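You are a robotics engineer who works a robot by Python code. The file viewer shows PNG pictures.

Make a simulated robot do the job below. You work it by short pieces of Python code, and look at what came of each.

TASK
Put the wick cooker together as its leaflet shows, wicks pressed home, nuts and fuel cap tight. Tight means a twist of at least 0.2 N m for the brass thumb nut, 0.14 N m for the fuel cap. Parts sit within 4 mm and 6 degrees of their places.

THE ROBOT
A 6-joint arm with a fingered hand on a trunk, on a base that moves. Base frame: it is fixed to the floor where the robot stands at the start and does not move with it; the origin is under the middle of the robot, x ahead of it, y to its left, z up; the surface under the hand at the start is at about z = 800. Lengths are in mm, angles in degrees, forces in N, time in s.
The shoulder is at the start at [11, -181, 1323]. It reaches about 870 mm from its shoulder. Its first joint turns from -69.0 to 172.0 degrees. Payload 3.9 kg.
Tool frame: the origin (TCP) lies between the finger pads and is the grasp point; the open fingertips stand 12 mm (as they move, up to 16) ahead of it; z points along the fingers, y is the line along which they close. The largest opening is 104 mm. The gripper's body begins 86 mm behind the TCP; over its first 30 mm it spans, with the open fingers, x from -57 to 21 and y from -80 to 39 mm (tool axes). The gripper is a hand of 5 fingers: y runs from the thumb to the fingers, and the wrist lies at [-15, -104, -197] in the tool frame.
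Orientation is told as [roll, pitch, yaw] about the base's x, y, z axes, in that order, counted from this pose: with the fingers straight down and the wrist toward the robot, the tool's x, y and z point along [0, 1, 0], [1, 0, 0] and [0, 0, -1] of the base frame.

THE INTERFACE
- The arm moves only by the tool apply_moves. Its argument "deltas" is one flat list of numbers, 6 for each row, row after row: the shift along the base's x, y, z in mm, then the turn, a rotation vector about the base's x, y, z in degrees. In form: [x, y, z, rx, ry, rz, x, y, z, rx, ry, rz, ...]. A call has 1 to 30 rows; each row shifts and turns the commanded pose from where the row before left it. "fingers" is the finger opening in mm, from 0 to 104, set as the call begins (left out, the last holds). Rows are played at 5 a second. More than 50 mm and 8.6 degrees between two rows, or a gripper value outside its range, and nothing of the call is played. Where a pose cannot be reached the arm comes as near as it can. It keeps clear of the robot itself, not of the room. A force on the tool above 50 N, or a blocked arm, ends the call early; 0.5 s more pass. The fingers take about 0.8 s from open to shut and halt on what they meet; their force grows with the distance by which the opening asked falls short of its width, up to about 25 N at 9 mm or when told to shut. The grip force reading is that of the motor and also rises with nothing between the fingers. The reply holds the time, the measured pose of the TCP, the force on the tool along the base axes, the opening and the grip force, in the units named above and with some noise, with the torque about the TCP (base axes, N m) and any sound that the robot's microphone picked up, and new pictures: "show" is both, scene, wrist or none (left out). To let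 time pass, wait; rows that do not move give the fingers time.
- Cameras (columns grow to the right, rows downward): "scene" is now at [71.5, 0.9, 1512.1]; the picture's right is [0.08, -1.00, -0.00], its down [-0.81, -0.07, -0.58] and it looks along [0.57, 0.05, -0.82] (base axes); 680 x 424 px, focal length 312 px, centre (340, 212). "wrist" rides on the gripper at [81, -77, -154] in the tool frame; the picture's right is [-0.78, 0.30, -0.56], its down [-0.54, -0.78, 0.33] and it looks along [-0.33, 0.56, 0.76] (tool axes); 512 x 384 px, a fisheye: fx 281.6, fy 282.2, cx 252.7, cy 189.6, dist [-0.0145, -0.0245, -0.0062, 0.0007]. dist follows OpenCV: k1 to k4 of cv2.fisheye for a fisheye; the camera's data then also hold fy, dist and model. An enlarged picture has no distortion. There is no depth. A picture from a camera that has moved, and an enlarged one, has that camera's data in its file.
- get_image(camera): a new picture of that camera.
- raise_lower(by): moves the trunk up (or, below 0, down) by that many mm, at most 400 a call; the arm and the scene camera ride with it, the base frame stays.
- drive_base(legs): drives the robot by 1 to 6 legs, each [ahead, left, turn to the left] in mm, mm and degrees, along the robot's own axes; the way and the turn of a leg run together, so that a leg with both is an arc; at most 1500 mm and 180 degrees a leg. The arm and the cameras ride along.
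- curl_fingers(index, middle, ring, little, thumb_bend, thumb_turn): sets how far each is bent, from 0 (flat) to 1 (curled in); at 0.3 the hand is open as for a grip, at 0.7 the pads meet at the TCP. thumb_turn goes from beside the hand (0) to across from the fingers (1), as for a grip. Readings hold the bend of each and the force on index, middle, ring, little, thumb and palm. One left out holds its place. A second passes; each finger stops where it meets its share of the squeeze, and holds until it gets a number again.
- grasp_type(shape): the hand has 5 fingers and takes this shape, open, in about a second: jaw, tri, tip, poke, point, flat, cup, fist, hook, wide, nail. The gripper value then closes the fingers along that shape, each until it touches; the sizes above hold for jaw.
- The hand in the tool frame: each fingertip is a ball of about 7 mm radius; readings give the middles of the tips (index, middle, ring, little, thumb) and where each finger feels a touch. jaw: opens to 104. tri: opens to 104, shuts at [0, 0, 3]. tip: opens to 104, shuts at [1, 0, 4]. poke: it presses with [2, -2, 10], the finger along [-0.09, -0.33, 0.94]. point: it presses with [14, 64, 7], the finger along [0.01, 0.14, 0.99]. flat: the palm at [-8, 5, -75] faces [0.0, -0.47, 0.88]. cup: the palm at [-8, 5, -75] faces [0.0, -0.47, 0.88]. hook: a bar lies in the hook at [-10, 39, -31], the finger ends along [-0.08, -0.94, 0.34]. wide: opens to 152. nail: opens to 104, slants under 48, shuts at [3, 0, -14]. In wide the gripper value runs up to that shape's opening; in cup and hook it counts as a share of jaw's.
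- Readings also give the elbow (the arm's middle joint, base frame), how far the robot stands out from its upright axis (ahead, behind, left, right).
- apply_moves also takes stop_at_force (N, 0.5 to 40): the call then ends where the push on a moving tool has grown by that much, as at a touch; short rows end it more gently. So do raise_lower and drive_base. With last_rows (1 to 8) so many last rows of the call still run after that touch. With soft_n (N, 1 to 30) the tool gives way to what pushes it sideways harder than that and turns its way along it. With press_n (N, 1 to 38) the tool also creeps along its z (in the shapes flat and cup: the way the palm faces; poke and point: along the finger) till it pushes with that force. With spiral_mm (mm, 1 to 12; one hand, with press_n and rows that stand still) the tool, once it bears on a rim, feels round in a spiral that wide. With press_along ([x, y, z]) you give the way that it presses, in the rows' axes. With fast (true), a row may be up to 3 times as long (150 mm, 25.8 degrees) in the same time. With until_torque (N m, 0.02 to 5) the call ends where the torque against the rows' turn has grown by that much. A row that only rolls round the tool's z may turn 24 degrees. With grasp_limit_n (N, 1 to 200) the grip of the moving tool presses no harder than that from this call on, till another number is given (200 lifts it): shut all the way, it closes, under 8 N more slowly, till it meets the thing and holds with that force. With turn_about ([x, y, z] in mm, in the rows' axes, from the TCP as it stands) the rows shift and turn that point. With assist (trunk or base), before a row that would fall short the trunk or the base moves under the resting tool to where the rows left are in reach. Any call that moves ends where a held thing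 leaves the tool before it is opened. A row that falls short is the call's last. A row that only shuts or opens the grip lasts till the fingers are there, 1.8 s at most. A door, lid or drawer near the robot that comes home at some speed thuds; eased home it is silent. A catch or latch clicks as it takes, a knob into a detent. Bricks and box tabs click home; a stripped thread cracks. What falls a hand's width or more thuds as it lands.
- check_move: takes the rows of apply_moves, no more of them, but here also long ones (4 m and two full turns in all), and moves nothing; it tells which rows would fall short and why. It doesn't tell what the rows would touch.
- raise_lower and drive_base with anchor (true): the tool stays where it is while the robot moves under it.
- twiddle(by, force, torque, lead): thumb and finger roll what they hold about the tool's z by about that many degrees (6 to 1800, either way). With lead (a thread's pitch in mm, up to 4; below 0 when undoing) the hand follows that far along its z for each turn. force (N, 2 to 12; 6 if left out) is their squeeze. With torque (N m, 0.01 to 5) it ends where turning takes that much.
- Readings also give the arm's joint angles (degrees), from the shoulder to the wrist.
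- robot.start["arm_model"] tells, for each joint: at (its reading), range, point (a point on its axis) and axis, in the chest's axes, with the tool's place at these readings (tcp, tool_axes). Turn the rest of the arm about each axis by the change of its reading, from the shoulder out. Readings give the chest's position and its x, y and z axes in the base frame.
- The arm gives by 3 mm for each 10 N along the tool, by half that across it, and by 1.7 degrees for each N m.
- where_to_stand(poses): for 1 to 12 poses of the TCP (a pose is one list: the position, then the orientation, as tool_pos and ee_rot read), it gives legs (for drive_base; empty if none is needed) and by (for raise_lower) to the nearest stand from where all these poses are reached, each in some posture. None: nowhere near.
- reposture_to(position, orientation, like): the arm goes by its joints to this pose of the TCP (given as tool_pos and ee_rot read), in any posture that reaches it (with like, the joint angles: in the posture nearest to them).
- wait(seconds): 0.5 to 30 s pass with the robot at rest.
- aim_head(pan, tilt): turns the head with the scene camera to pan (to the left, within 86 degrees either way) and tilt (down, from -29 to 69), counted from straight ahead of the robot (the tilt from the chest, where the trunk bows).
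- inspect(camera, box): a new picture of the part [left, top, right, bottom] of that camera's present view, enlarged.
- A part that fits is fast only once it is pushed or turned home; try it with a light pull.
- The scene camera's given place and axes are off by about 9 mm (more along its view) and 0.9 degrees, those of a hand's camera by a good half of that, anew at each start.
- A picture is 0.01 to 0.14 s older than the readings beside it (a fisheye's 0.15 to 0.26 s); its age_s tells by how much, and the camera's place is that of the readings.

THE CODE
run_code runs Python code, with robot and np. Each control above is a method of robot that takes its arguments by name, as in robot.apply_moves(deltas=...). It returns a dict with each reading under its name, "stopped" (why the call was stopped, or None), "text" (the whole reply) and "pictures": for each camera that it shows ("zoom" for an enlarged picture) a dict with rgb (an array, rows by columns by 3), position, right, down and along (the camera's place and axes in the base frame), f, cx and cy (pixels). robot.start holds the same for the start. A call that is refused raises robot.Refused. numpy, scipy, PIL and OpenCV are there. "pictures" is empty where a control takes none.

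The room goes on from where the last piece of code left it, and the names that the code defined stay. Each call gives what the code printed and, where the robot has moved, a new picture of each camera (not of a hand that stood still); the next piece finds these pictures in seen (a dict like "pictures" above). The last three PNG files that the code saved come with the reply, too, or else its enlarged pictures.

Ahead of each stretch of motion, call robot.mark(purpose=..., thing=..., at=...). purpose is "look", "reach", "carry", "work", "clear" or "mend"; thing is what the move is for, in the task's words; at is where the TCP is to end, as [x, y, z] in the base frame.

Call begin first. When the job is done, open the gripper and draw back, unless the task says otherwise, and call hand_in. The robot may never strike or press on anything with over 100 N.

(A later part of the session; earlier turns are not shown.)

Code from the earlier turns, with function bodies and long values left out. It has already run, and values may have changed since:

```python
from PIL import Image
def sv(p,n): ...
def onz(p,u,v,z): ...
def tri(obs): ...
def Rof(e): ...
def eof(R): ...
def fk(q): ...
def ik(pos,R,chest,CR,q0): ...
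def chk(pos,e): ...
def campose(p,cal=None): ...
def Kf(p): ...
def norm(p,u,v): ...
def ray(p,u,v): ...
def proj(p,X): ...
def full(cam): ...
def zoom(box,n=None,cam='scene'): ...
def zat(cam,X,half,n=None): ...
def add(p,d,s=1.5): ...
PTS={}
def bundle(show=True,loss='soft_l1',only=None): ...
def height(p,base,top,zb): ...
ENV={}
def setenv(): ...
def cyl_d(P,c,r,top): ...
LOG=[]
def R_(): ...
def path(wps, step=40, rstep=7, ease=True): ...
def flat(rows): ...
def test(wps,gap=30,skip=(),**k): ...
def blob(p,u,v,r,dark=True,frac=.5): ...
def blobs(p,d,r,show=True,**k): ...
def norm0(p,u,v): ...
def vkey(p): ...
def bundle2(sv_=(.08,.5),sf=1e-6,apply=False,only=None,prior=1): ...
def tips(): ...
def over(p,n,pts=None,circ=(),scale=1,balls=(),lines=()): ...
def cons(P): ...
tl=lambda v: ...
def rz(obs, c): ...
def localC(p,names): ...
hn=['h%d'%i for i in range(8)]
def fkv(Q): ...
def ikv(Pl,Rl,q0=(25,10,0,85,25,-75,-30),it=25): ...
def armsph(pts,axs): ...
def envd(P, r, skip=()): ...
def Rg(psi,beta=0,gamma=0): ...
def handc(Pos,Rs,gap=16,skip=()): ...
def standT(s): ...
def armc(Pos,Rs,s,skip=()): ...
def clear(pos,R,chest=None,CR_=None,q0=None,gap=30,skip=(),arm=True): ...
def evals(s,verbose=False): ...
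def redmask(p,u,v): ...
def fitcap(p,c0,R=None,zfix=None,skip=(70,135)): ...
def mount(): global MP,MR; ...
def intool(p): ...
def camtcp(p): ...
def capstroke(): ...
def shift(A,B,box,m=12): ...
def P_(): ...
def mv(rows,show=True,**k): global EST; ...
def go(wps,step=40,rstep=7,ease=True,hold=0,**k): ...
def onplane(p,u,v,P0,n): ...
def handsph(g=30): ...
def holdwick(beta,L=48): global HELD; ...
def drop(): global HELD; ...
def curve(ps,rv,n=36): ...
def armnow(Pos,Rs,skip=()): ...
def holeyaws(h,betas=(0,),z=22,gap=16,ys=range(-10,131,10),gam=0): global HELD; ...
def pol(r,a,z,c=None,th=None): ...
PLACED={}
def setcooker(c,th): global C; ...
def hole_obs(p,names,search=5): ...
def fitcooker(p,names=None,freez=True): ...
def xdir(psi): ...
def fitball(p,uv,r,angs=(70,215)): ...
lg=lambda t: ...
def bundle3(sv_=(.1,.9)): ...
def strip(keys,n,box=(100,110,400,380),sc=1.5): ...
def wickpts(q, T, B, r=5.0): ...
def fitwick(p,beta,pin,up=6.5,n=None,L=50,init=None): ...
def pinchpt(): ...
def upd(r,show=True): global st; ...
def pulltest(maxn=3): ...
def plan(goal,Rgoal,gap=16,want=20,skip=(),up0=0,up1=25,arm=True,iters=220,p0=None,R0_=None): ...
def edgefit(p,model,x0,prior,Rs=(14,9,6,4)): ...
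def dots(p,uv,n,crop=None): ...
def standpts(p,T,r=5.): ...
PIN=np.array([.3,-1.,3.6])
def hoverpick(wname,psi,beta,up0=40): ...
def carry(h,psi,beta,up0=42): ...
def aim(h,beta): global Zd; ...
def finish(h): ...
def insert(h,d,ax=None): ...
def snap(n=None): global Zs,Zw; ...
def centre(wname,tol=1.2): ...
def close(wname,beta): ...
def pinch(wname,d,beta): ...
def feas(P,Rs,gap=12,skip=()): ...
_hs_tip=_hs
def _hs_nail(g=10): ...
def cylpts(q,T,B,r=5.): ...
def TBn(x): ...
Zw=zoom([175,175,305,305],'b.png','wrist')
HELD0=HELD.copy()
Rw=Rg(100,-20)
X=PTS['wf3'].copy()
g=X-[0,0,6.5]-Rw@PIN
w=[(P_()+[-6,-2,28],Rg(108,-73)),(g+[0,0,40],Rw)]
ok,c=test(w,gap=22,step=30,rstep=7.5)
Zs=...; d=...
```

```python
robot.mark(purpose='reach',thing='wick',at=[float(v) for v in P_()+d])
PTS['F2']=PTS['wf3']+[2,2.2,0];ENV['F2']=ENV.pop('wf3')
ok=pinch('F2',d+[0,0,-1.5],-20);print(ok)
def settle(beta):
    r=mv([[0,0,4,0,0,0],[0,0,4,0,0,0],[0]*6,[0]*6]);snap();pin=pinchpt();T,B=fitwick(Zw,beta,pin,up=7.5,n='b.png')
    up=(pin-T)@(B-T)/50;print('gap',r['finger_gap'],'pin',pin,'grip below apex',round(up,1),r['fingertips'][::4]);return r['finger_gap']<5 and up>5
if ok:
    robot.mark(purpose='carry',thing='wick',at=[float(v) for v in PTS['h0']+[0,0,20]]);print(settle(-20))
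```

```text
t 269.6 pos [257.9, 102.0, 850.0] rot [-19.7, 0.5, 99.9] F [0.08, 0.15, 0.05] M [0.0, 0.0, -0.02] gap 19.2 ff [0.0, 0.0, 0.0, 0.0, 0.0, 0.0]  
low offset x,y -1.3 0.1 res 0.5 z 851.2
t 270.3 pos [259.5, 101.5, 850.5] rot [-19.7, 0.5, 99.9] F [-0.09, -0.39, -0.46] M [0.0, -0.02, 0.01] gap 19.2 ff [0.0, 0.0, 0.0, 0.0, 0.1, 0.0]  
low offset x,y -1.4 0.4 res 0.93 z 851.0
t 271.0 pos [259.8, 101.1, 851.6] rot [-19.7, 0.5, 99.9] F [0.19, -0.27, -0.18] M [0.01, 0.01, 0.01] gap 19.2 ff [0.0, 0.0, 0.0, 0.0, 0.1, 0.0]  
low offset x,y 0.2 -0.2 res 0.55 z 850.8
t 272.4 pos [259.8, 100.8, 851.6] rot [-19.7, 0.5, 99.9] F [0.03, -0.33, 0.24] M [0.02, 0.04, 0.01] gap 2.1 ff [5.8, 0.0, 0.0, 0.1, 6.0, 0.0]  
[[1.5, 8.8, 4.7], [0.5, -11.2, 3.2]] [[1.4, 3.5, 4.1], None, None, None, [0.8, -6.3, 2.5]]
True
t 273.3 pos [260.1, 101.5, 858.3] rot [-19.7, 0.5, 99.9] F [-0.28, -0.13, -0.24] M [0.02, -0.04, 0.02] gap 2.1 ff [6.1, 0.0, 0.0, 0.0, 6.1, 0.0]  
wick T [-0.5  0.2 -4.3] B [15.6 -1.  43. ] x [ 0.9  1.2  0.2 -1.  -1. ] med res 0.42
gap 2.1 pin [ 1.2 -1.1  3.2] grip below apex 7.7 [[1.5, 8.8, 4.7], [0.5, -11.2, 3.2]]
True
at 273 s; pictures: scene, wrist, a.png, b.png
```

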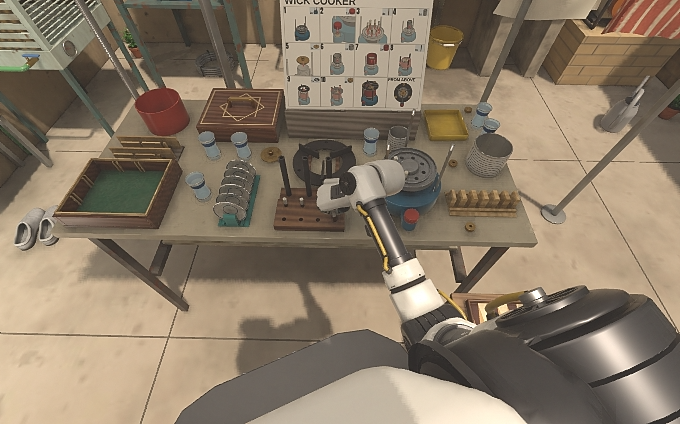

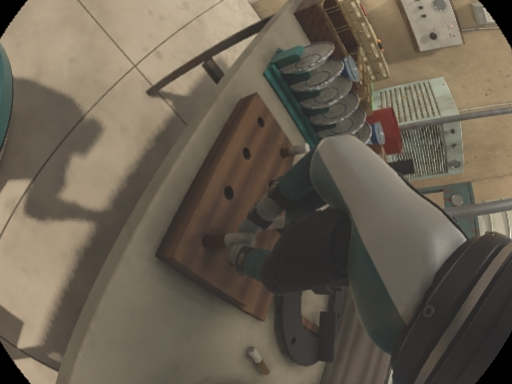

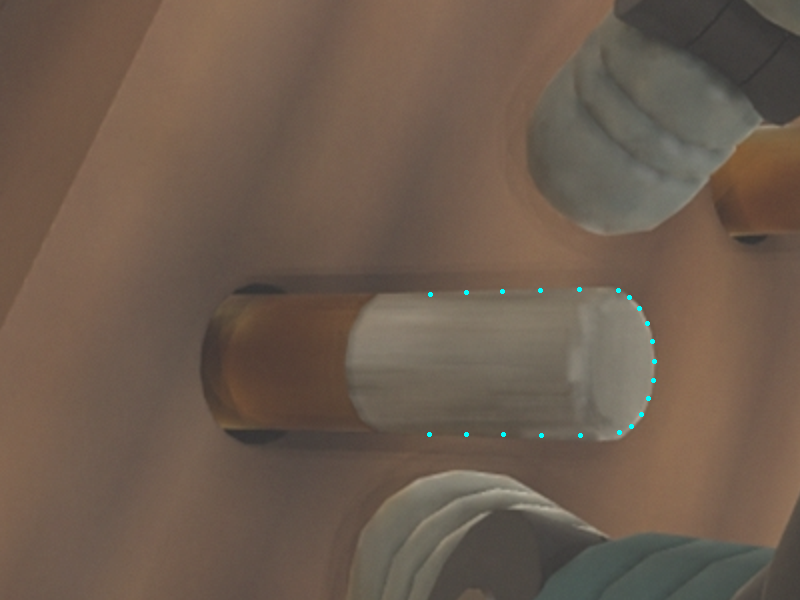

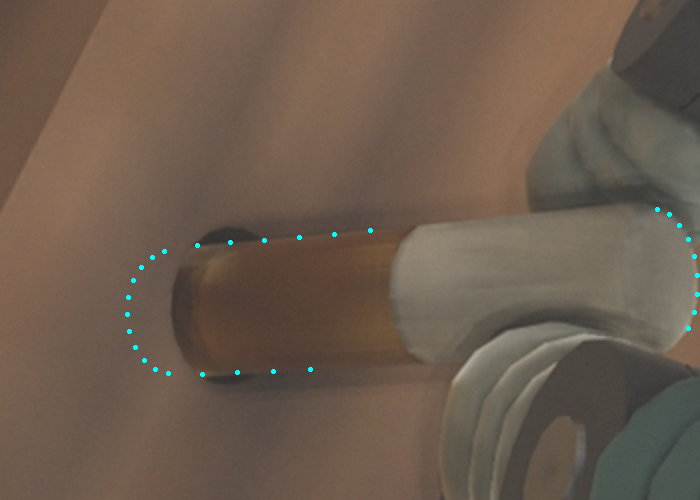

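```python
ENV.pop('plate',None)
res=carry('h0',95,-20,up0=32);print(res)
```

```text
plan [([260.0, 101.0, 891.0], [-20.0, 0.0, 100.0]), ([291.0, 31.0, 956.0], [-20.0, 0.0, 99.0]), ([372.0, -72.0, 1019.0], [-20.0, 0.0, 97.0]), ([447.0, -55.0, 978.0], [-20.0, 0.0, 95.0]), ([447.0, -55.0, 963.0], [-20.0, 0.0, 95.0])]
15 rows; every row is in reach ; clear [(1, 'blk7', 'hand66'), (8, 'burner', 'hand66'), (11, 'blk3', 'hand66'), (13, 'blk6', 'hand66')] q [ 34.  37.   0.  70.  63. -79. -79.]
None
at 273 s; pictures: scene, wrist
```

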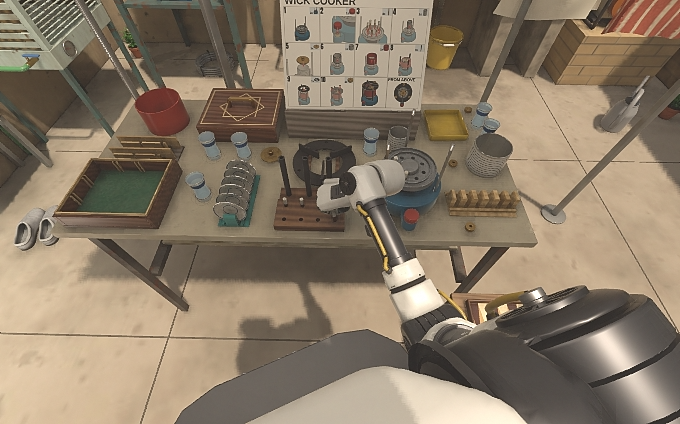

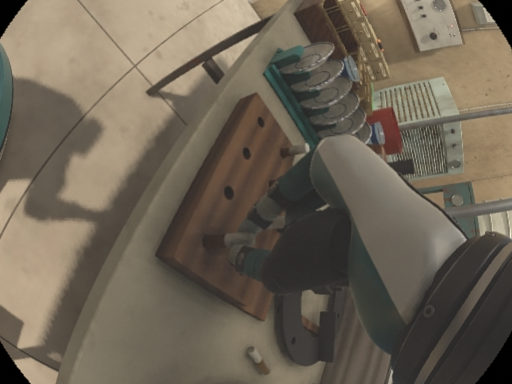

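```python
BLK=tuple('blk%d'%i for i in range(8))
def carry(h,psi,beta,up0=34,step=28):
    Rw=Rg(psi,beta);g=PTS[h]+[0,0,42.5+16]-Rw@PIN
    robot.mark(purpose='carry',thing='wick',at=[float(v) for v in g-[0,0,41]])
    w=plan(g,Rw,gap=8,up0=up0,up1=15);ok,c=test(w,gap=8,step=step,rstep=6,skip=BLK)
    if not ok or c<3: return None
    r=go(w,hold=2,step=step,rstep=6)
    if r['stopped']: return None
    return aim(h,beta)
res=carry('h0',95,-20,up0=32);print(res)
```

```text
plan [([260.0, 101.0, 891.0], [-20.0, 0.0, 100.0]), ([280.0, 53.0, 942.0], [-20.0, 0.0, 98.0]), ([373.0, -74.0, 1018.0], [-20.0, 0.0, 96.0]), ([447.0, -55.0, 977.0], [-20.0, 0.0, 95.0]), ([447.0, -55.0, 962.0], [-20.0, 0.0, 95.0])]
16 rows; every row is in reach ; clear [(7, 'burner', 'hand66'), (13, 'boss', 'hand66'), (20, 'rodL', 'hand20'), (21, 'h7', 'hand65')] q [ 34.  37.   0.  70.  63. -79. -79.]
t 277.0 pos [448.3, -55.1, 962.9] rot [-19.5, -0.2, 95.4] F [0.49, -0.25, -0.6] M [-0.01, 0.02, 0.01] gap 1.2 ff [5.6, 0.0, 0.1, 0.1, 5.6, 0.0]  
wick T [-1.5  0.3 -2.6] B [18.9 -4.4 42.8] x [-0.   0.8  0.3  3.3 -4.2] med res 0.75
wrist ['h0', 'h1', 'h2', 'h3', 'h4'] c,th,dz [413.86, -78.76, 9.89, -0.15] rms 0.03
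pin [ 1.2 -1.2  3.5] need [  2.3   2.3 -15.3] tilt [-4.  -5.4]
(array([  2.3,   2.3, -15.3]), array([-0.1, -0.1, -1. ]))
at 277 s; pictures: scene, wrist, b.png, c.png
```

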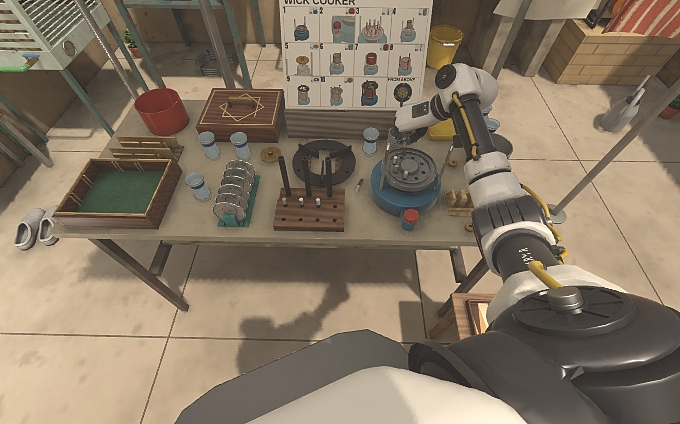

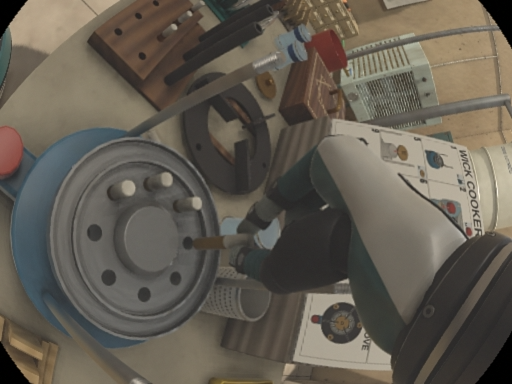

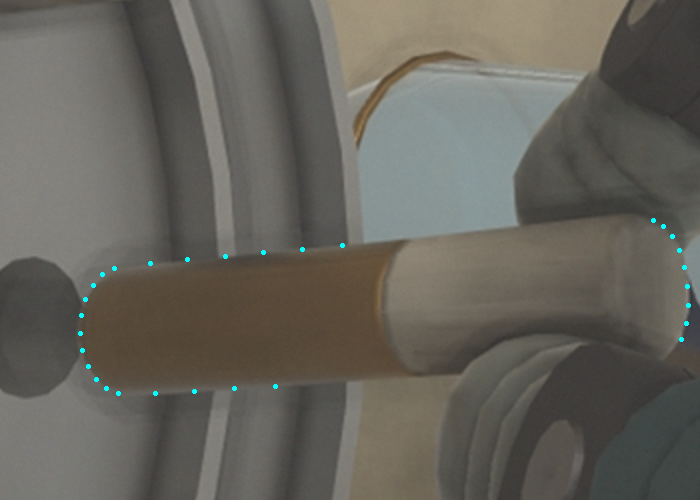

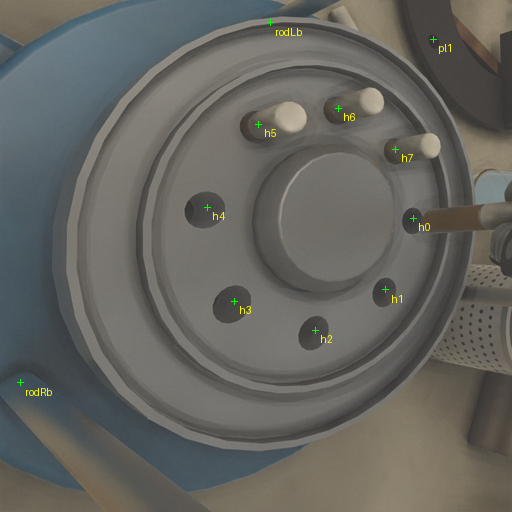

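```python
Zs=zat('scene',PTS['h0']+[0,0,30],22)
tc,Rt=camtcp(Zw);pin=pinchpt();T,B=fitwick(Zw,-20,pin,up=7.5)
over(Zs,'a.png',{'T':tc+Rt@T,'B':tc+Rt@B,'h0':PTS['h0'],'h1':PTS['h1'],'h2':PTS['h2'],'v':tc+Rt@pin-[0,0,42.5]},scale=2)
```

```text
wick T [-1.4  0.2 -2.9] B [18.9 -4.5 42.6] x [ 0.2  0.7 -0.6  3.2 -4.2] med res 0.69
at 277 s; pictures: a.png
```

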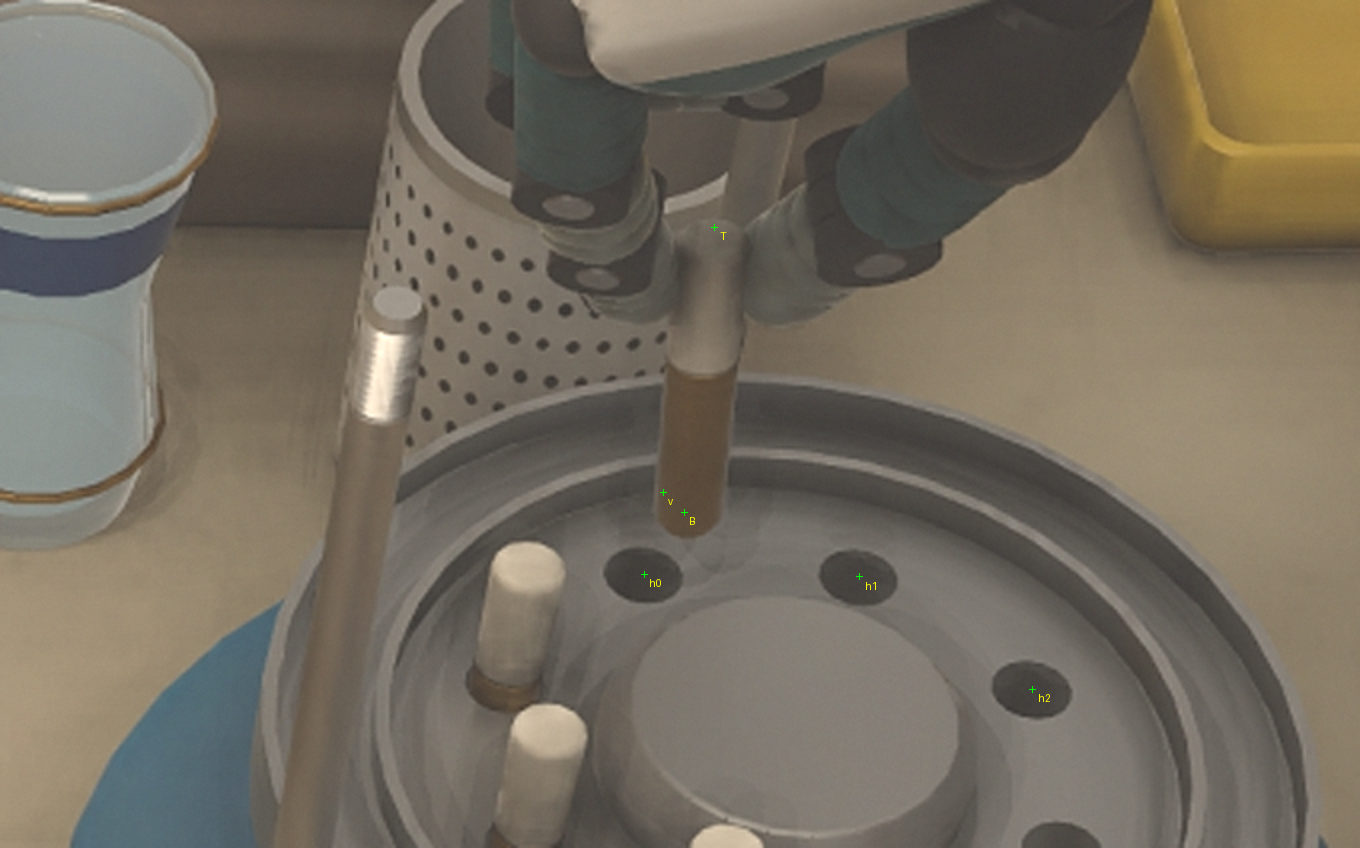

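```python
hd=insert('h0',*res);print(hd)
if hd and 'snap' in str(hd): print(finish('h0'))
```

```text
t 280.4 pos [448.9, -55.3, 919.9] rot [-23.7, -4.5, 95.5] F [1.8, -0.6, 1.2] M [-0.03, -0.01, -0.01] gap 0.0 ff [5.8, 0.0, 0.0, 0.0, 6.2, 0.1] STOP stopped in row 14: the force on the tool changed by as much as was ask HEARD snap
depth 27.3
snap
t 281.3 pos [448.8, -55.8, 920.3] rot [-23.7, -4.5, 95.5] F [1.84, 0.1, -0.86] M [0.04, -0.03, 0.01] gap 0.0 ff [6.5, 0.1, 0.0, 0.1, 6.2, 0.1]  
t 282.2 pos [448.5, -55.6, 922.0] rot [-23.7, -4.5, 95.5] F [1.98, 0.59, -3.17] M [-0.01, -0.02, 0.0] gap 0.0 ff [6.0, 0.0, 0.0, 0.1, 6.2, 0.0]  
t 284.4 pos [446.6, -55.4, 923.0] rot [-23.7, -4.5, 95.5] F [0.43, 0.2, -0.7] M [0.03, -0.02, -0.02] gap 19.2 ff [0.0, 0.0, 0.0, 0.1, 0.0, 0.1]  
True
at 284 s; pictures: scene, wrist
```

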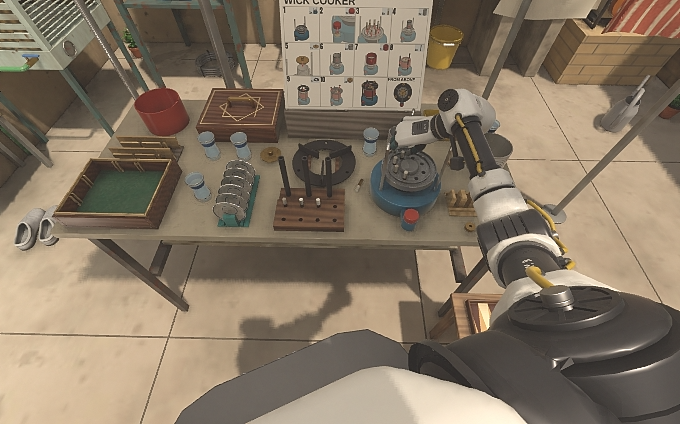

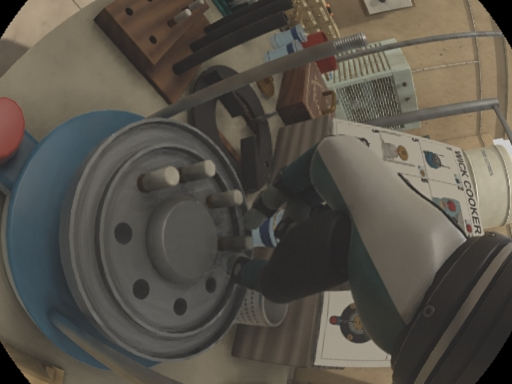

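```python
setcooker([413.7,-78.5],9.95)
def scanhole(h,betas,psis,gap=8):
    X=np.array(PTS[h],float);X[2]=918.5
    for beta in betas:
        Rs=np.array([Rg(p,beta) for p in psis]);P=X-Rs@PIN
        d,dt,da,e,Q,body=feas(P,Rs,gap,skip=('boss','burner'));d2=handc(P,Rs,19)
        print(h,beta,[(int(p),int(a),int(a2),int(c),int(q[5]),int(bb)) for p,a,a2,c,ee,q,bb in zip(psis,d,d2,da,e,Q,body) if a>0 and ee<2 and c>3])
scanhole('h4',(-20,0),np.arange(-20,131,10));scanhole('h3',(-20,0),np.arange(-20,131,10))
for n in('wb2','wb1','wb0'):
  for beta in(-20,-10,0):
    X=PTS[n].copy();X[2]=847.5;psis=np.arange(40,131,10);Rs=np.array([Rg(p,beta) for p in psis]);d,dt,da,e,Q,body=feas(X-Rs@PIN,Rs,21,skip=(n,)+BLK)
    print(n,beta,[(int(p),int(a),int(c),int(q[5]),int(bb)) for p,a,c,ee,q,bb in zip(psis,d,da,e,Q,body) if a>0 and ee<2 and c>3])
```

```text
h4 -20 [(-20, 9, 4, 44, -88, 131), (-10, 12, 2, 53, -84, 121), (0, 16, 1, 64, -81, 124), (10, 18, 0, 75, -77, 137), (20, 18, 0, 86, -73, 152), (30, 14, 0, 98, -69, 171), (40, 10, 0, 109, -66, 195), (50, 6, 0, 106, -62, 219), (60, 2, 0, 98, -59, 240)]
h4 0 [(120, 1, 0, 72, -106, 269)]
h3 -20 [(-20, 15, 5, 24, -85, 154), (-10, 5, 5, 32, -81, 149), (0, 7, 5, 44, -78, 144), (10, 15, 5, 56, -74, 156), (20, 12, 5, 70, -70, 171), (30, 8, 3, 84, -67, 188), (40, 4, 1, 88, -63, 206), (50, 0, 0, 82, -60, 227)]
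h3 0 [(100, 1, 0, 75, -95, 279)]
wb2 -20 [(40, 10, 141, -57, -47), (50, 15, 143, -57, -37), (60, 10, 138, -59, -22), (70, 6, 131, -62, -5), (80, 4, 125, -65, 14), (90, 3, 109, -69, 33), (100, 5, 89, -73, 55), (110, 9, 69, -78, 81), (120, 13, 53, -83, 102), (130, 8, 41, -88, 117)]
wb2 -10 [(40, 1, 132, -62, -23), (50, 3, 127, -63, -9), (60, 8, 121, -66, 6), (70, 9, 114, -69, 25), (80, 5, 99, -72, 48), (90, 4, 82, -76, 72), (100, 4, 67, -80, 90), (110, 4, 56, -85, 105), (120, 0, 50, -89, 118)]
wb2 0 []
wb1 -20 [(40, 8, 123, -55, -64), (50, 10, 139, -55, -61), (60, 10, 138, -56, -49), (70, 6, 133, -59, -34), (80, 4, 124, -63, -14), (90, 3, 112, -67, 10), (100, 5, 101, -72, 36), (110, 5, 89, -76, 59), (120, 5, 78, -81, 78), (130, 7, 69, -86, 95)]
wb1 -10 [(70, 2, 113, -66, 8), (80, 5, 103, -70, 30), (90, 4, 92, -74, 49), (100, 4, 83, -78, 67), (110, 3, 74, -82, 83), (120, 0, 67, -86, 97)]
wb1 0 []
wb0 -20 [(40, 6, 100, -52, -65), (50, 6, 113, -52, -65), (60, 7, 128, -53, -59), (70, 9, 133, -56, -45), (80, 10, 123, -60, -27), (90, 7, 113, -64, -4), (100, 5, 102, -69, 16), (110, 4, 91, -74, 37), (120, 5, 79, -78, 58), (130, 7, 69, -83, 75)]
wb0 -10 [(40, 1, 120, -56, -47), (90, 2, 94, -71, 28), (100, 3, 84, -75, 47), (110, 3, 76, -79, 64), (120, 2, 69, -82, 74)]
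wb0 0 []
at 284 s; pictures: none, as the robot has not moved
```

```python
res=hoverpick('wb2',108,-20,up0=35)
if res and res[1]<1.2 and np.linalg.norm(res[0][:2])<6:
    ok=pinch('wb2',res[0]+[0,0,-1.5],-20);print(ok)
    if ok:
        robot.mark(purpose='carry',thing='wick',at=[float(v) for v in PTS['h4']+[0,0,20]]);print(settle(-20))
```

```text
plan [([448.0, -55.0, 957.0], [-24.0, -4.0, 96.0]), ([391.0, 52.0, 998.0], [-20.0, -0.0, 107.0]), ([332.0, 105.0, 982.0], [-20.0, 0.0, 108.0]), ([293.0, 151.0, 888.0], [-20.0, 0.0, 108.0]), ([293.0, 151.0, 873.0], [-20.0, 0.0, 108.0])]
11 rows; every row is in reach ; clear [(7, 'h0', 'hand31'), (10, 'wb2', 'hand31'), (17, 'h7', 'hand0'), (19, 'rodR', 'wrist')] q [ 22.   6.   0.  87.  37. -81. -79.]
t 287.2 pos [291.7, 151.0, 875.7] rot [-19.8, -0.1, 108.0] F [0.21, 0.15, -0.52] M [-0.03, 0.03, 0.01] gap 20.7 ff [0.0, 0.1, 0.0, 0.0, 0.0, 0.1]  
offset [0.7 2. ] res 0.49 move [  2.8   1.2 -23.5] tcp [291.1 152.2 875.5] [292.4 151.2 874.5]
t 288.2 pos [293.7, 152.6, 850.7] rot [-19.8, -0.1, 108.0] F [0.07, -0.21, -0.3] M [0.01, 0.0, 0.0] gap 20.7 ff [0.0, 0.0, 0.0, 0.0, 0.0, 0.0]  
low offset x,y -0.3 -0.0 res 0.63 z 850.7
t 289.6 pos [293.7, 152.7, 850.6] rot [-19.8, -0.1, 108.0] F [-0.22, 0.25, 0.14] M [-0.01, -0.01, 0.0] gap 5.6 ff [3.2, 0.0, 0.0, 0.0, 3.2, 0.1]  
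[[0.9, 10.6, 3.9], [0.7, -11.3, 3.3]] [[2.2, 4.6, 3.9], None, None, None, [0.8, -4.3, 3.0]]
True
t 290.5 pos [294.6, 152.3, 856.8] rot [-19.8, -0.1, 108.0] F [-0.21, 0.08, 0.08] M [-0.02, -0.02, 0.02] gap 6.1 ff [3.0, 0.0, 0.0, 0.0, 2.9, 0.0]  
wick T [-1.5  1.  -4.5] B [15.3 -2.6 42.5] x [-0.1  0.3  0.8 -0.2 -3.2] med res 0.94
gap 6.1 pin [1.4 0.1 3.2] grip below apex 8.3 [[0.9, 10.6, 3.9], [-0.1, -11.8, 2.3]]
False
at 291 s; pictures: scene, wrist, a.png, b.png
```

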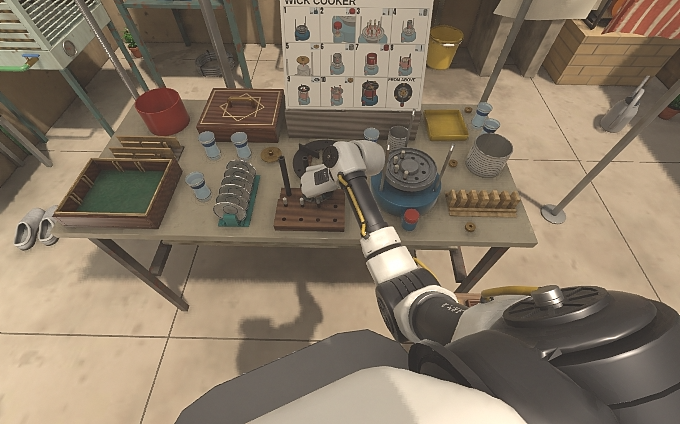

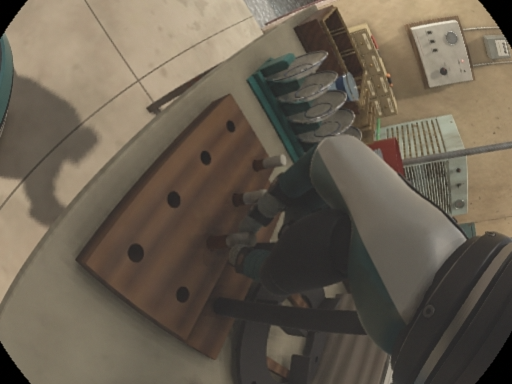

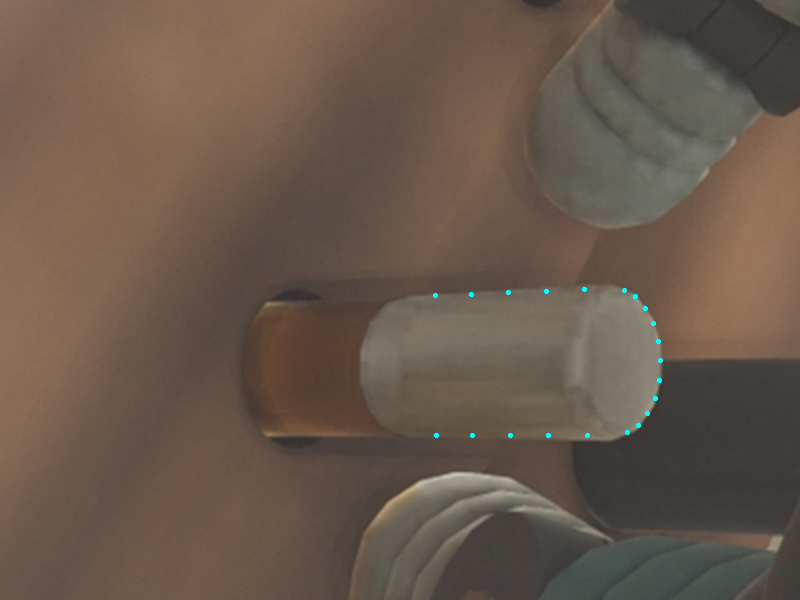

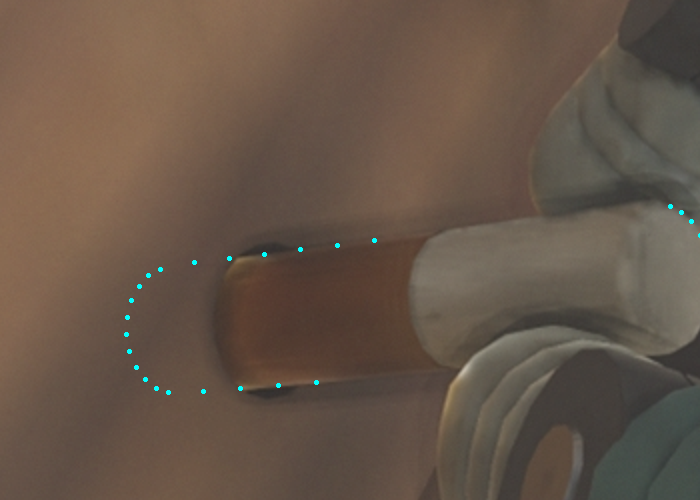

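```python
r=mv(np.zeros((3,6)),fingers=0,grasp_limit_n=7.5);print(r['fingertips'][::4],r.get('touch'),r['gripper_force'],r['bend'])
snap();pin=pinchpt();T,B=fitwick(Zw,-20,pin,up=7.5,n='b.png');print((pin-T)@(B-T)/50)
```

```text
t 291.2 pos [294.7, 152.2, 856.7] rot [-19.8, -0.1, 108.0] F [-0.31, -0.01, 0.01] M [-0.01, 0.01, 0.0] gap 4.8 ff [3.0, 0.0, 0.0, 0.0, 3.1, 0.1]  
[[0.9, 10.6, 3.9], [-0.1, -10.9, 2.8]] [[1.4, 4.4, 4.1], None, None, None, [0.8, -5.4, 2.8]] 3.4 [0.67, 0.97, 0.99, 1.0, 0.68, 1.0]
wick T [-1.9  1.  -4.2] B [18.3 -2.3 41.4] x [ 0.1  0.6  0.7  3.1 -3. ] med res 1.85
8.192066101248566
at 291 s; pictures: scene, wrist, b.png
```

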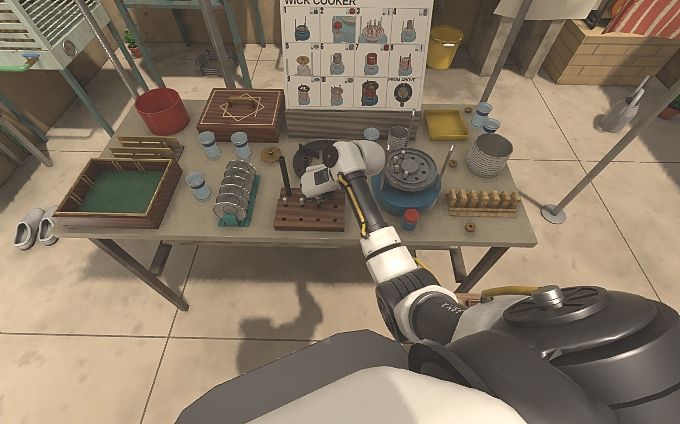

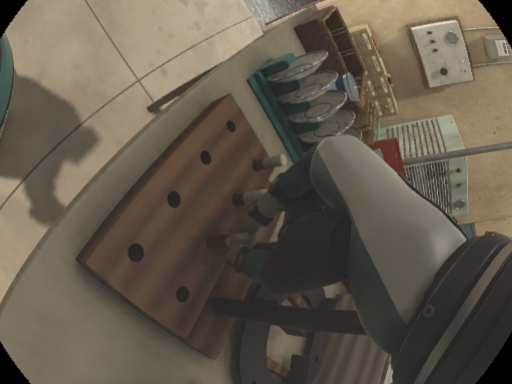

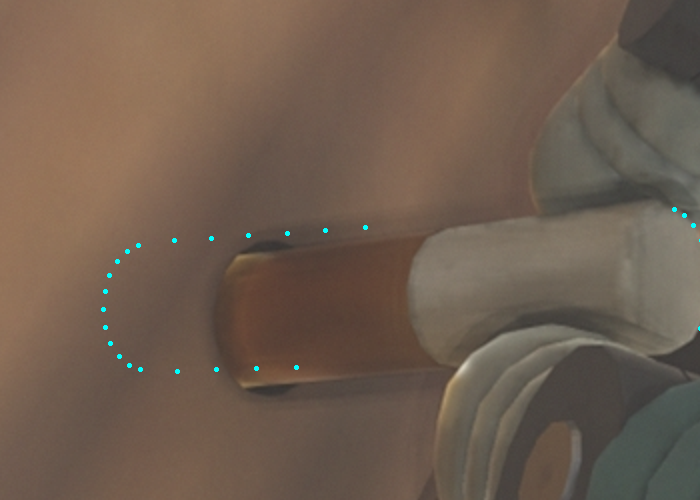

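```python
for l in LOG:
    if l.get('shape') in('tip',) and l.get('touch') and l['touch'][0] and l['touch'][4] and l['clock']>120 or (l['stopped'] and 'left' in l['stopped']):
        print(l['clock'],[round(v) for v in l['tool_pos']],l['finger_gap'],l['gripper_force'],l['finger forces'][::4],l['fingertips'][::4],(l.get('touch') or [0]*5)[::4],(l['stopped'] or '')[:40])
```

```text
121.7 [284, -97, 861] 32.5 13.6 [13.2, 11.9] [[0.5, 21.5, 3.3], [-0.5, -23.2, 3.4]] [[-0.4, 18.1, 2.3], [0.1, -18.9, 0.9]] 
123.8 [282, -96, 863] 46.6 0.1 [0.0, 0.1] [[-0.4, 30.2, 5.1], [-0.2, -31.6, 2.6]] [[-0.4, 18.1, 2.3], [0.1, -18.9, 0.9]] 
127.0 [284, -100, 861] 46.8 0.0 [0.0, 0.1] [[-0.4, 30.2, 5.1], [-0.2, -31.6, 2.6]] [[-0.4, 18.1, 2.3], [0.1, -18.9, 0.9]] 
128.6 [284, -100, 860] 31.6 13.4 [12.9, 12.4] [[1.3, 24.1, 4.7], [0.0, -22.1, 2.9]] [[-0.1, 19.8, 2.0], [1.7, -16.6, 2.2]] 
134.6 [284, -98, 861] 29.8 13.8 [12.6, 13.4] [[0.7, 21.5, 4.2], [1.1, -23.0, 2.9]] [[-1.0, 19.6, 3.2], [2.0, -18.7, 2.5]] 
135.9 [283, -99, 861] 45.6 0.1 [0.0, 0.0] [[0.1, 30.5, 4.1], [-0.1, -30.9, 2.8]] [[-1.0, 19.6, 3.2], [2.0, -18.7, 2.5]] 
139.5 [284, -96, 861] 45.6 0.0 [0.0, 0.0] [[0.1, 30.5, 4.1], [-0.1, -30.9, 2.8]] [[-1.0, 19.6, 3.2], [2.0, -18.7, 2.5]] 
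141.0 [286, -98, 859] 30.7 16.0 [14.2, 15.5] [[0.5, 22.5, 3.9], [0.7, -22.7, 3.3]] [[1.3, 18.2, 3.7], [0.2, -19.7, 0.8]] 
145.6 [284, -98, 860] 29.0 15.9 [15.8, 15.7] [[1.6, 21.1, 3.9], [1.0, -23.4, 2.3]] [[1.9, 18.3, 3.2], [0.5, -18.8, 0.3]] stopped in row 15: the torque grew by th
147.0 [285, -98, 860] 28.9 16.3 [13.7, 17.1] [[2.0, 21.1, 4.1], [0.4, -23.0, 2.8]] [[2.3, 17.3, 2.9], [1.0, -18.9, 0.8]] 
149.5 [283, -96, 889] 43.0 0.0 [0.0, 0.1] [[-0.1, 29.2, 4.3], [0.0, -29.0, 3.1]] [[2.3, 17.3, 2.9], [1.0, -18.9, 0.8]] 
152.3 [257, 98, 874] 25.0 0.1 [0.0, 0.1] [[0.1, 18.3, 4.0], [0.0, -19.6, 2.5]] [[2.3, 17.3, 2.9], [1.0, -18.9, 0.8]] 
154.1 [257, 98, 853] 25.0 0.0 [0.0, 0.0] [[0.1, 18.3, 4.0], [0.0, -19.6, 2.5]] [[2.3, 17.3, 2.9], [1.0, -18.9, 0.8]] 
155.6 [257, 98, 853] 6.6 14.7 [12.2, 12.2] [[1.3, 7.9, 4.2], [0.1, -10.8, 2.6]] [[0.3, 4.4, 4.4], [-1.3, -6.4, 2.9]] 
156.8 [257, 97, 898] 6.6 13.9 [12.2, 12.1] [[1.3, 7.9, 4.2], [0.1, -10.8, 2.6]] [[-0.2, 4.8, 3.8], [-1.0, -5.7, 2.8]] 
158.6 [365, 50, 997] 0.2 7.2 [0.1, 0.0] [[2.0, 6.2, 4.1], [-0.4, -7.0, 2.6]] [[-0.2, 4.8, 3.8], [-1.0, -5.7, 2.8]] stopped in row 7: the held thing left th
159.8 [365, 51, 995] 0.2 14.0 [0.0, 0.0] [[2.2, 3.2, 3.6], [-0.8, -4.7, 2.1]] [[-0.2, 4.8, 3.8], [-1.0, -5.7, 2.8]] 
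162.0 [250, 142, 872] 20.9 0.1 [0.0, 0.0] [[0.4, 18.5, 4.0], [-0.5, -19.1, 2.7]] [[-0.2, 4.8, 3.8], [-1.0, -5.7, 2.8]] 
163.0 [250, 143, 853] 20.9 0.0 [0.1, 0.1] [[0.4, 18.5, 4.0], [-0.5, -19.1, 2.7]] [[-0.2, 4.8, 3.8], [-1.0, -5.7, 2.8]] 
164.2 [250, 143, 852] 6.7 4.6 [4.8, 4.8] [[0.4, 8.4, 3.2], [0.7, -13.3, 3.5]] [[-0.6, 3.8, 4.7], [-0.9, -7.4, 2.9]] 
165.0 [250, 144, 861] 3.1 5.5 [5.3, 5.3] [[0.7, 7.0, 4.6], [-0.2, -11.7, 2.9]] [[-0.5, 3.9, 5.0], [-1.1, -7.4, 2.6]] 
167.0 [250, 144, 861] 2.7 5.0 [5.3, 5.0] [[0.7, 7.0, 4.6], [-0.4, -13.5, 3.0]] [[-0.2, 2.8, 4.6], [-0.6, -7.2, 3.2]] 
168.2 [251, 142, 911] 2.7 5.1 [5.2, 5.0] [[0.7, 7.0, 4.6], [-0.4, -13.5, 3.0]] [[0.0, 2.4, 4.9], [-0.2, -7.1, 3.4]] 
171.7 [423, -38, 963] 2.7 5.2 [5.2, 5.0] [[0.7, 7.0, 4.6], [-0.4, -13.5, 3.0]] [[-0.4, 2.8, 5.3], [-1.0, -7.6, 2.7]] 
175.1 [424, -35, 922] 3.3 5.2 [4.7, 5.3] [[0.7, 7.0, 4.6], [1.3, -12.7, 2.6]] [[0.4, 3.1, 4.8], [0.1, -7.1, 3.0]] stopped in row 13: the force on the tool
175.8 [424, -35, 922] 3.5 13.4 [12.0, 13.6] [[0.9, 7.5, 3.6], [-0.1, -11.6, 2.8]] [[1.0, 2.9, 4.4], [0.9, -6.7, 2.8]] 
177.2 [424, -36, 919] 3.2 13.9 [12.9, 16.6] [[0.9, 7.5, 3.6], [-0.1, -11.6, 2.8]] [[0.5, 3.0, 4.8], [-0.5, -7.3, 2.8]] 
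178.3 [424, -36, 920] 3.1 14.0 [13.9, 14.6] [[0.9, 7.5, 3.6], [0.3, -11.1, 3.4]] [[0.9, 3.0, 3.6], [0.0, -6.8, 2.9]] 
179.2 [422, -37, 921] 3.2 14.3 [13.7, 14.0] [[0.9, 7.5, 3.6], [-0.4, -11.7, 3.2]] [[0.0, 3.5, 3.9], [-0.4, -6.1, 3.2]] 
180.1 [422, -36, 921] 3.2 14.1 [13.1, 14.5] [[0.9, 7.5, 3.6], [-0.4, -11.7, 3.2]] [[0.4, 2.8, 3.7], [-0.6, -7.2, 3.0]] 
181.0 [422, -36, 921] 3.6 14.0 [13.0, 14.1] [[0.9, 7.5, 3.6], [-0.4, -11.7, 3.2]] [[-0.5, 3.1, 4.3], [-0.4, -7.2, 2.5]] 
181.9 [422, -37, 921] 2.2 5.9 [6.5, 6.6] [[0.7, 7.8, 4.8], [1.0, -12.5, 2.5]] [[0.7, 4.2, 5.0], [-0.1, -6.4, 2.7]] 
183.2 [422, -37, 921] 4.4 14.1 [8.7, 10.6] [[1.1, 7.9, 3.5], [1.0, -12.5, 2.5]] [[0.3, 3.8, 4.1], [0.4, -6.5, 2.5]] 
188.6 [425, -41, 924] 3.2 4.8 [4.1, 4.4] [[1.5, 10.2, 4.2], [-0.5, -9.9, 2.6]] [[2.1, 5.3, 4.6], [2.1, -3.3, 2.3]] 
189.3 [426, -40, 925] 3.0 5.0 [4.3, 4.4] [[1.5, 10.2, 4.2], [-0.5, -9.9, 2.6]] [[2.3, 4.9, 3.9], [1.3, -5.0, 2.8]] 
190.1 [426, -41, 928] 3.0 4.2 [4.2, 4.4] [[1.5, 10.2, 4.2], [-0.5, -9.9, 2.6]] [[1.9, 4.3, 4.1], [2.1, -5.0, 3.2]] 
190.8 [425, -42, 928] 3.0 4.7 [4.1, 4.3] [[1.5, 10.2, 4.2], [-0.5, -9.9, 2.6]] [[2.4, 4.5, 3.9], [2.2, -5.1, 2.8]] 
191.6 [426, -41, 930] 3.0 4.4 [4.1, 4.3] [[1.5, 10.2, 4.2], [-0.5, -9.9, 2.6]] [[2.4, 5.0, 4.2], [1.3, -5.1, 3.1]] 
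192.6 [425, -40, 955] 3.0 4.6 [4.1, 4.4] [[1.5, 10.2, 4.2], [-0.5, -9.9, 2.6]] [[2.0, 5.4, 3.3], [1.9, -4.3, 3.0]] 
195.7 [427, -40, 922] 2.9 4.8 [4.5, 5.8] [[1.0, 8.8, 3.7], [0.4, -11.6, 3.1]] [[2.0, 4.9, 4.3], [2.3, -4.2, 2.9]] stopped in row 13: the force on the tool
196.6 [427, -40, 922] 2.9 4.7 [4.4, 6.0] [[1.0, 8.8, 3.7], [0.4, -11.6, 3.1]] [[2.5, 4.3, 4.3], [1.7, -5.3, 2.2]] 
197.5 [425, -40, 924] 2.8 5.1 [4.3, 5.5] [[1.0, 9.3, 5.2], [0.4, -11.6, 3.1]] [[2.2, 4.8, 3.9], [2.5, -4.4, 3.4]] 
205.0 [243, 190, 852] 3.1 5.1 [5.6, 5.5] [[1.6, 9.0, 4.6], [0.1, -12.0, 3.3]] [[2.6, 4.7, 3.7], [1.5, -6.7, 3.1]] 
208.7 [395, -42, 964] 2.8 4.8 [5.2, 5.4] [[1.9, 7.9, 4.5], [1.0, -13.0, 2.7]] [[2.3, 4.2, 4.1], [1.9, -6.8, 3.4]] 
212.2 [394, -46, 920] 2.4 5.0 [5.6, 5.8] [[1.9, 7.9, 4.5], [1.0, -13.0, 2.7]] [[2.4, 2.3, 4.3], [1.7, -7.0, 3.2]] stopped in row 15: the force on the tool
213.1 [394, -46, 921] 2.5 4.8 [5.6, 5.0] [[1.9, 7.9, 4.5], [1.0, -13.0, 2.7]] [[2.9, 3.9, 5.3], [1.2, -7.5, 3.3]] 
220.4 [235, 236, 851] 3.5 4.8 [5.7, 6.2] [[0.8, 10.1, 4.3], [-0.8, -10.4, 3.2]] [[0.2, 6.4, 4.4], [-0.1, -4.8, 3.6]] 
224.5 [374, -69, 964] 3.5 4.7 [5.8, 5.9] [[0.8, 10.1, 4.3], [-0.8, -10.4, 3.2]] [[-0.1, 5.9, 4.2], [0.2, -4.9, 4.5]] 
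228.2 [372, -69, 920] 3.5 4.8 [6.5, 5.8] [[0.8, 10.1, 4.3], [-0.8, -10.2, 3.5]] [[-0.3, 5.5, 4.4], [-1.9, -3.9, 4.2]] stopped in row 16: the force on the tool
229.1 [372, -68, 920] 3.8 3.1 [3.9, 3.5] [[0.6, 10.2, 3.5], [-0.6, -10.0, 4.4]] [[-0.9, 5.9, 4.8], [-1.1, -4.3, 4.2]] 
230.4 [372, -68, 920] 3.4 4.6 [5.4, 5.1] [[0.4, 10.7, 4.2], [-0.5, -10.6, 3.4]] [[0.1, 5.9, 3.8], [0.0, -5.1, 3.6]] 
238.0 [304, 110, 852] 1.7 5.1 [5.9, 5.7] [[3.0, 8.9, 4.4], [-0.1, -10.8, 3.6]] [[3.5, 4.1, 3.8], [1.7, -5.2, 3.4]] 
242.3 [301, 109, 853] 8.5 4.9 [4.6, 5.0] [[0.0, 9.5, 2.7], [0.1, -12.8, 3.4]] [[1.3, 5.0, 2.4], [1.3, -5.8, 3.9]] 
244.4 [308, 7, 994] 0.0 5.8 [0.0, 0.0] [[1.2, 6.1, 5.0], [0.3, -7.1, 2.5]] [0, 0] stopped in row 9: the held thing left th
272.4 [260, 101, 852] 2.1 4.9 [5.8, 6.0] [[1.5, 8.8, 4.7], [0.5, -11.2, 3.2]] [[1.4, 3.5, 4.1], [0.8, -6.3, 2.5]] 
273.3 [260, 102, 858] 2.1 5.4 [6.1, 6.1] [[1.5, 8.8, 4.7], [0.5, -11.2, 3.2]] [[1.8, 4.0, 3.5], [0.7, -5.8, 2.8]] 
277.0 [448, -55, 963] 1.2 4.6 [5.6, 5.6] [[2.7, 8.1, 4.7], [0.4, -12.0, 3.7]] [[1.5, 3.4, 4.5], [1.3, -5.7, 3.5]] 
280.4 [449, -55, 920] 0.0 4.6 [5.8, 6.2] [[2.7, 8.1, 4.7], [0.2, -12.9, 4.5]] [[1.8, 3.1, 4.3], [1.4, -7.1, 3.9]] stopped in row 14: the force on the tool
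281.3 [449, -56, 920] 0.0 5.3 [6.5, 6.2] [[0.8, 8.1, 5.6], [0.2, -12.9, 4.5]] [[2.0, 4.1, 3.8], [1.7, -5.7, 3.5]] 
282.2 [448, -56, 922] 0.0 5.4 [6.0, 6.2] [[0.8, 8.1, 5.6], [0.2, -12.9, 4.5]] [[1.2, 4.1, 3.8], [0.5, -5.9, 4.5]] 
289.6 [294, 153, 851] 5.6 3.0 [3.2, 3.2] [[0.9, 10.6, 3.9], [0.7, -11.3, 3.3]] [[2.2, 4.6, 3.9], [0.8, -4.3, 3.0]] 
290.5 [295, 152, 857] 6.1 3.3 [3.0, 2.9] [[0.9, 10.6, 3.9], [-0.1, -11.8, 2.3]] [[1.9, 4.7, 3.3], [0.7, -4.8, 2.7]] 
291.2 [295, 152, 857] 4.8 3.4 [3.0, 3.1] [[0.9, 10.6, 3.9], [-0.1, -10.9, 2.8]] [[1.4, 4.4, 4.1], [0.8, -5.4, 2.8]]
at 291 s; pictures: none, as the robot has not moved
```

```python
r=upd(robot.wait(seconds=1.0));print(r['fingertips'][::4],r.get('touch'),r['gripper_force'],r['bend'])
Z0=Zw;snap();Image.fromarray(np.clip(np.hstack([Z0['rgb'],Zw['rgb']])*1.5,0,255).astype(np.uint8)).save('b.png')
```

```text
t 292.2 pos [294.6, 152.2, 856.7] rot [-19.8, -0.1, 108.0] F [-0.01, 0.05, 0.0] M [-0.02, 0.01, -0.02] gap 4.8 ff [3.0, 0.0, 0.1, 0.0, 3.1, 0.0]  
[[0.9, 10.6, 3.9], [-0.1, -10.9, 2.8]] [[2.3, 4.5, 3.6], None, None, None, [0.8, -5.1, 2.6]] 3.5 [0.67, 0.97, 0.99, 1.0, 0.68, 1.0]
at 292 s; pictures: scene, wrist, b.png
```

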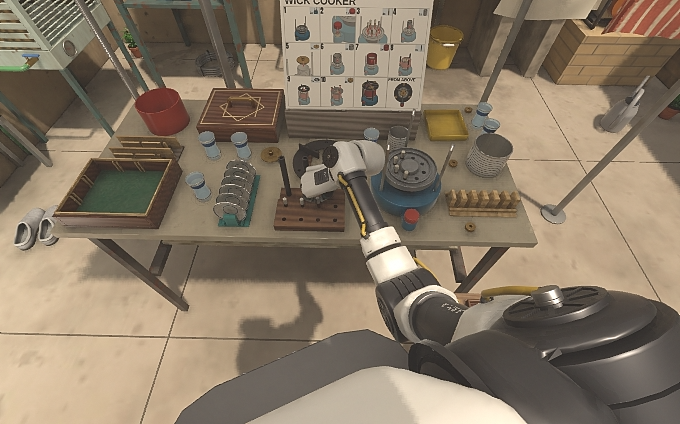

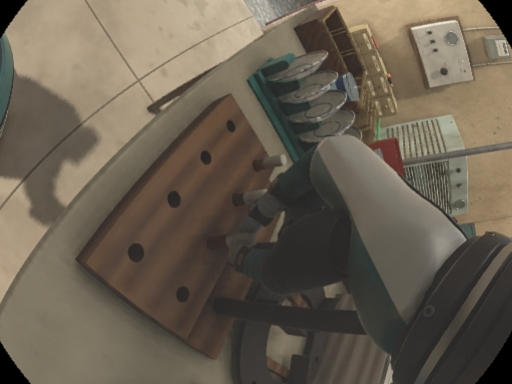

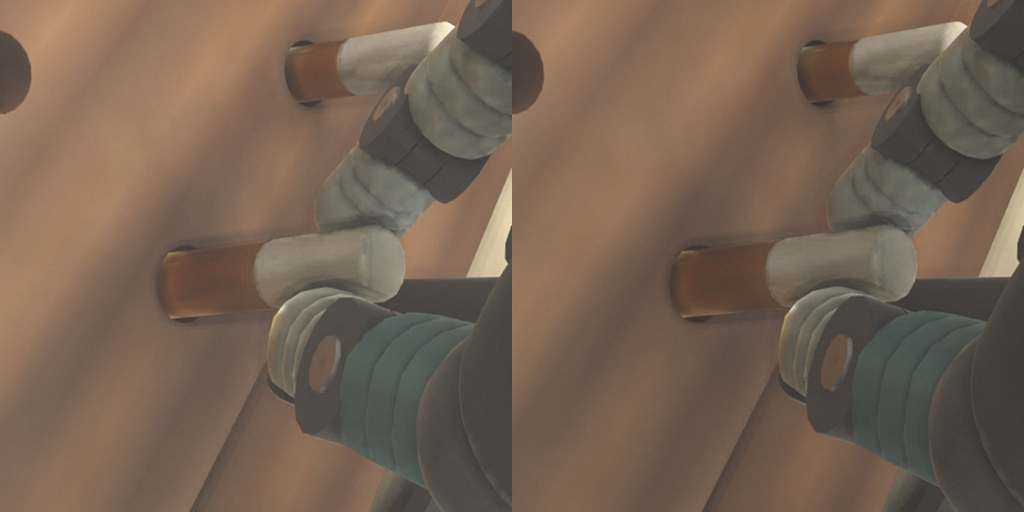

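```python
def carry(h,psi,beta,up0=34,step=28,rstep=6):
    Rw=Rg(psi,beta);g=PTS[h]+[0,0,42.5+16]-Rw@PIN
    robot.mark(purpose='carry',thing='wick',at=[float(v) for v in g-[0,0,41]])
    w=plan(g,Rw,gap=8,up0=up0,up1=15);ok,c=test(w,gap=8,step=step,rstep=rstep,skip=BLK)
    if not ok or c<3: return None
    r=go(w,hold=2,step=step,rstep=rstep,grasp_limit_n=5)
    if r['stopped']: return None
    return aim(h,beta)
res=carry('h4',32,-20,up0=32,step=24);print(res)
def sceneck(h,beta):
    global Zs
    Zs=zat('scene',PTS[h]+[0,0,30],22);tc,Rt=camtcp(Zw);pin=pinchpt();T,B=fitwick(Zw,beta,pin,up=7.5)
    over(Zs,'a.png',{'T':tc+Rt@T,'B':tc+Rt@B,**{k:PTS[k] for k in hn if k not in PLACED}},scale=1)
if res: sceneck('h4',-20)
```

```text
plan [([294.0, 152.0, 889.0], [-20.0, -0.0, 108.0]), ([296.0, 95.0, 963.0], [-20.0, -0.0, 90.0]), ([335.0, -66.0, 1041.0], [-20.0, 0.0, 52.0]), ([379.0, -99.0, 977.0], [-20.0, -0.0, 32.0]), ([379.0, -99.0, 962.0], [-20.0, -0.0, 32.0])]
19 rows; every row is in reach ; clear [(7, 'burner', 'hand66'), (12, 'boss', 'hand66'), (18, 'tube1', 'hand27'), (21, 'h5', 'hand65')] q [  9.  31.   0. 103.  11. -75.   1.]
t 297.3 pos [378.5, -99.1, 962.2] rot [-20.2, 0.1, 31.9] F [0.27, -0.17, -0.09] M [0.01, 0.0, 0.0] gap 8.0 ff [3.1, 0.0, 0.1, 0.0, 3.1, 0.0]  
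wick T [-1.8  1.  -4.7] B [15.6 -1.2 42.2] x [-0.1  1.   1.9  0.3 -2. ] med res 0.87
wrist ['h1', 'h2', 'h4'] c,th,dz [413.97, -78.94, 9.98, 0.99] rms 0.01
pin [ 1.2 -0.4  3.2] need [  1.9  -0.5 -17.7] tilt [-2.2 -1.2]
(array([  1.9,  -0.5, -17.7]), array([-0., -0., -1.]))
wick T [-1.8  0.9 -4.7] B [15.6 -1.2 42.1] x [ 0.   1.   1.   0.2 -1.9] med res 0.95
at 297 s; pictures: scene, wrist, b.png, c.png, a.png
```

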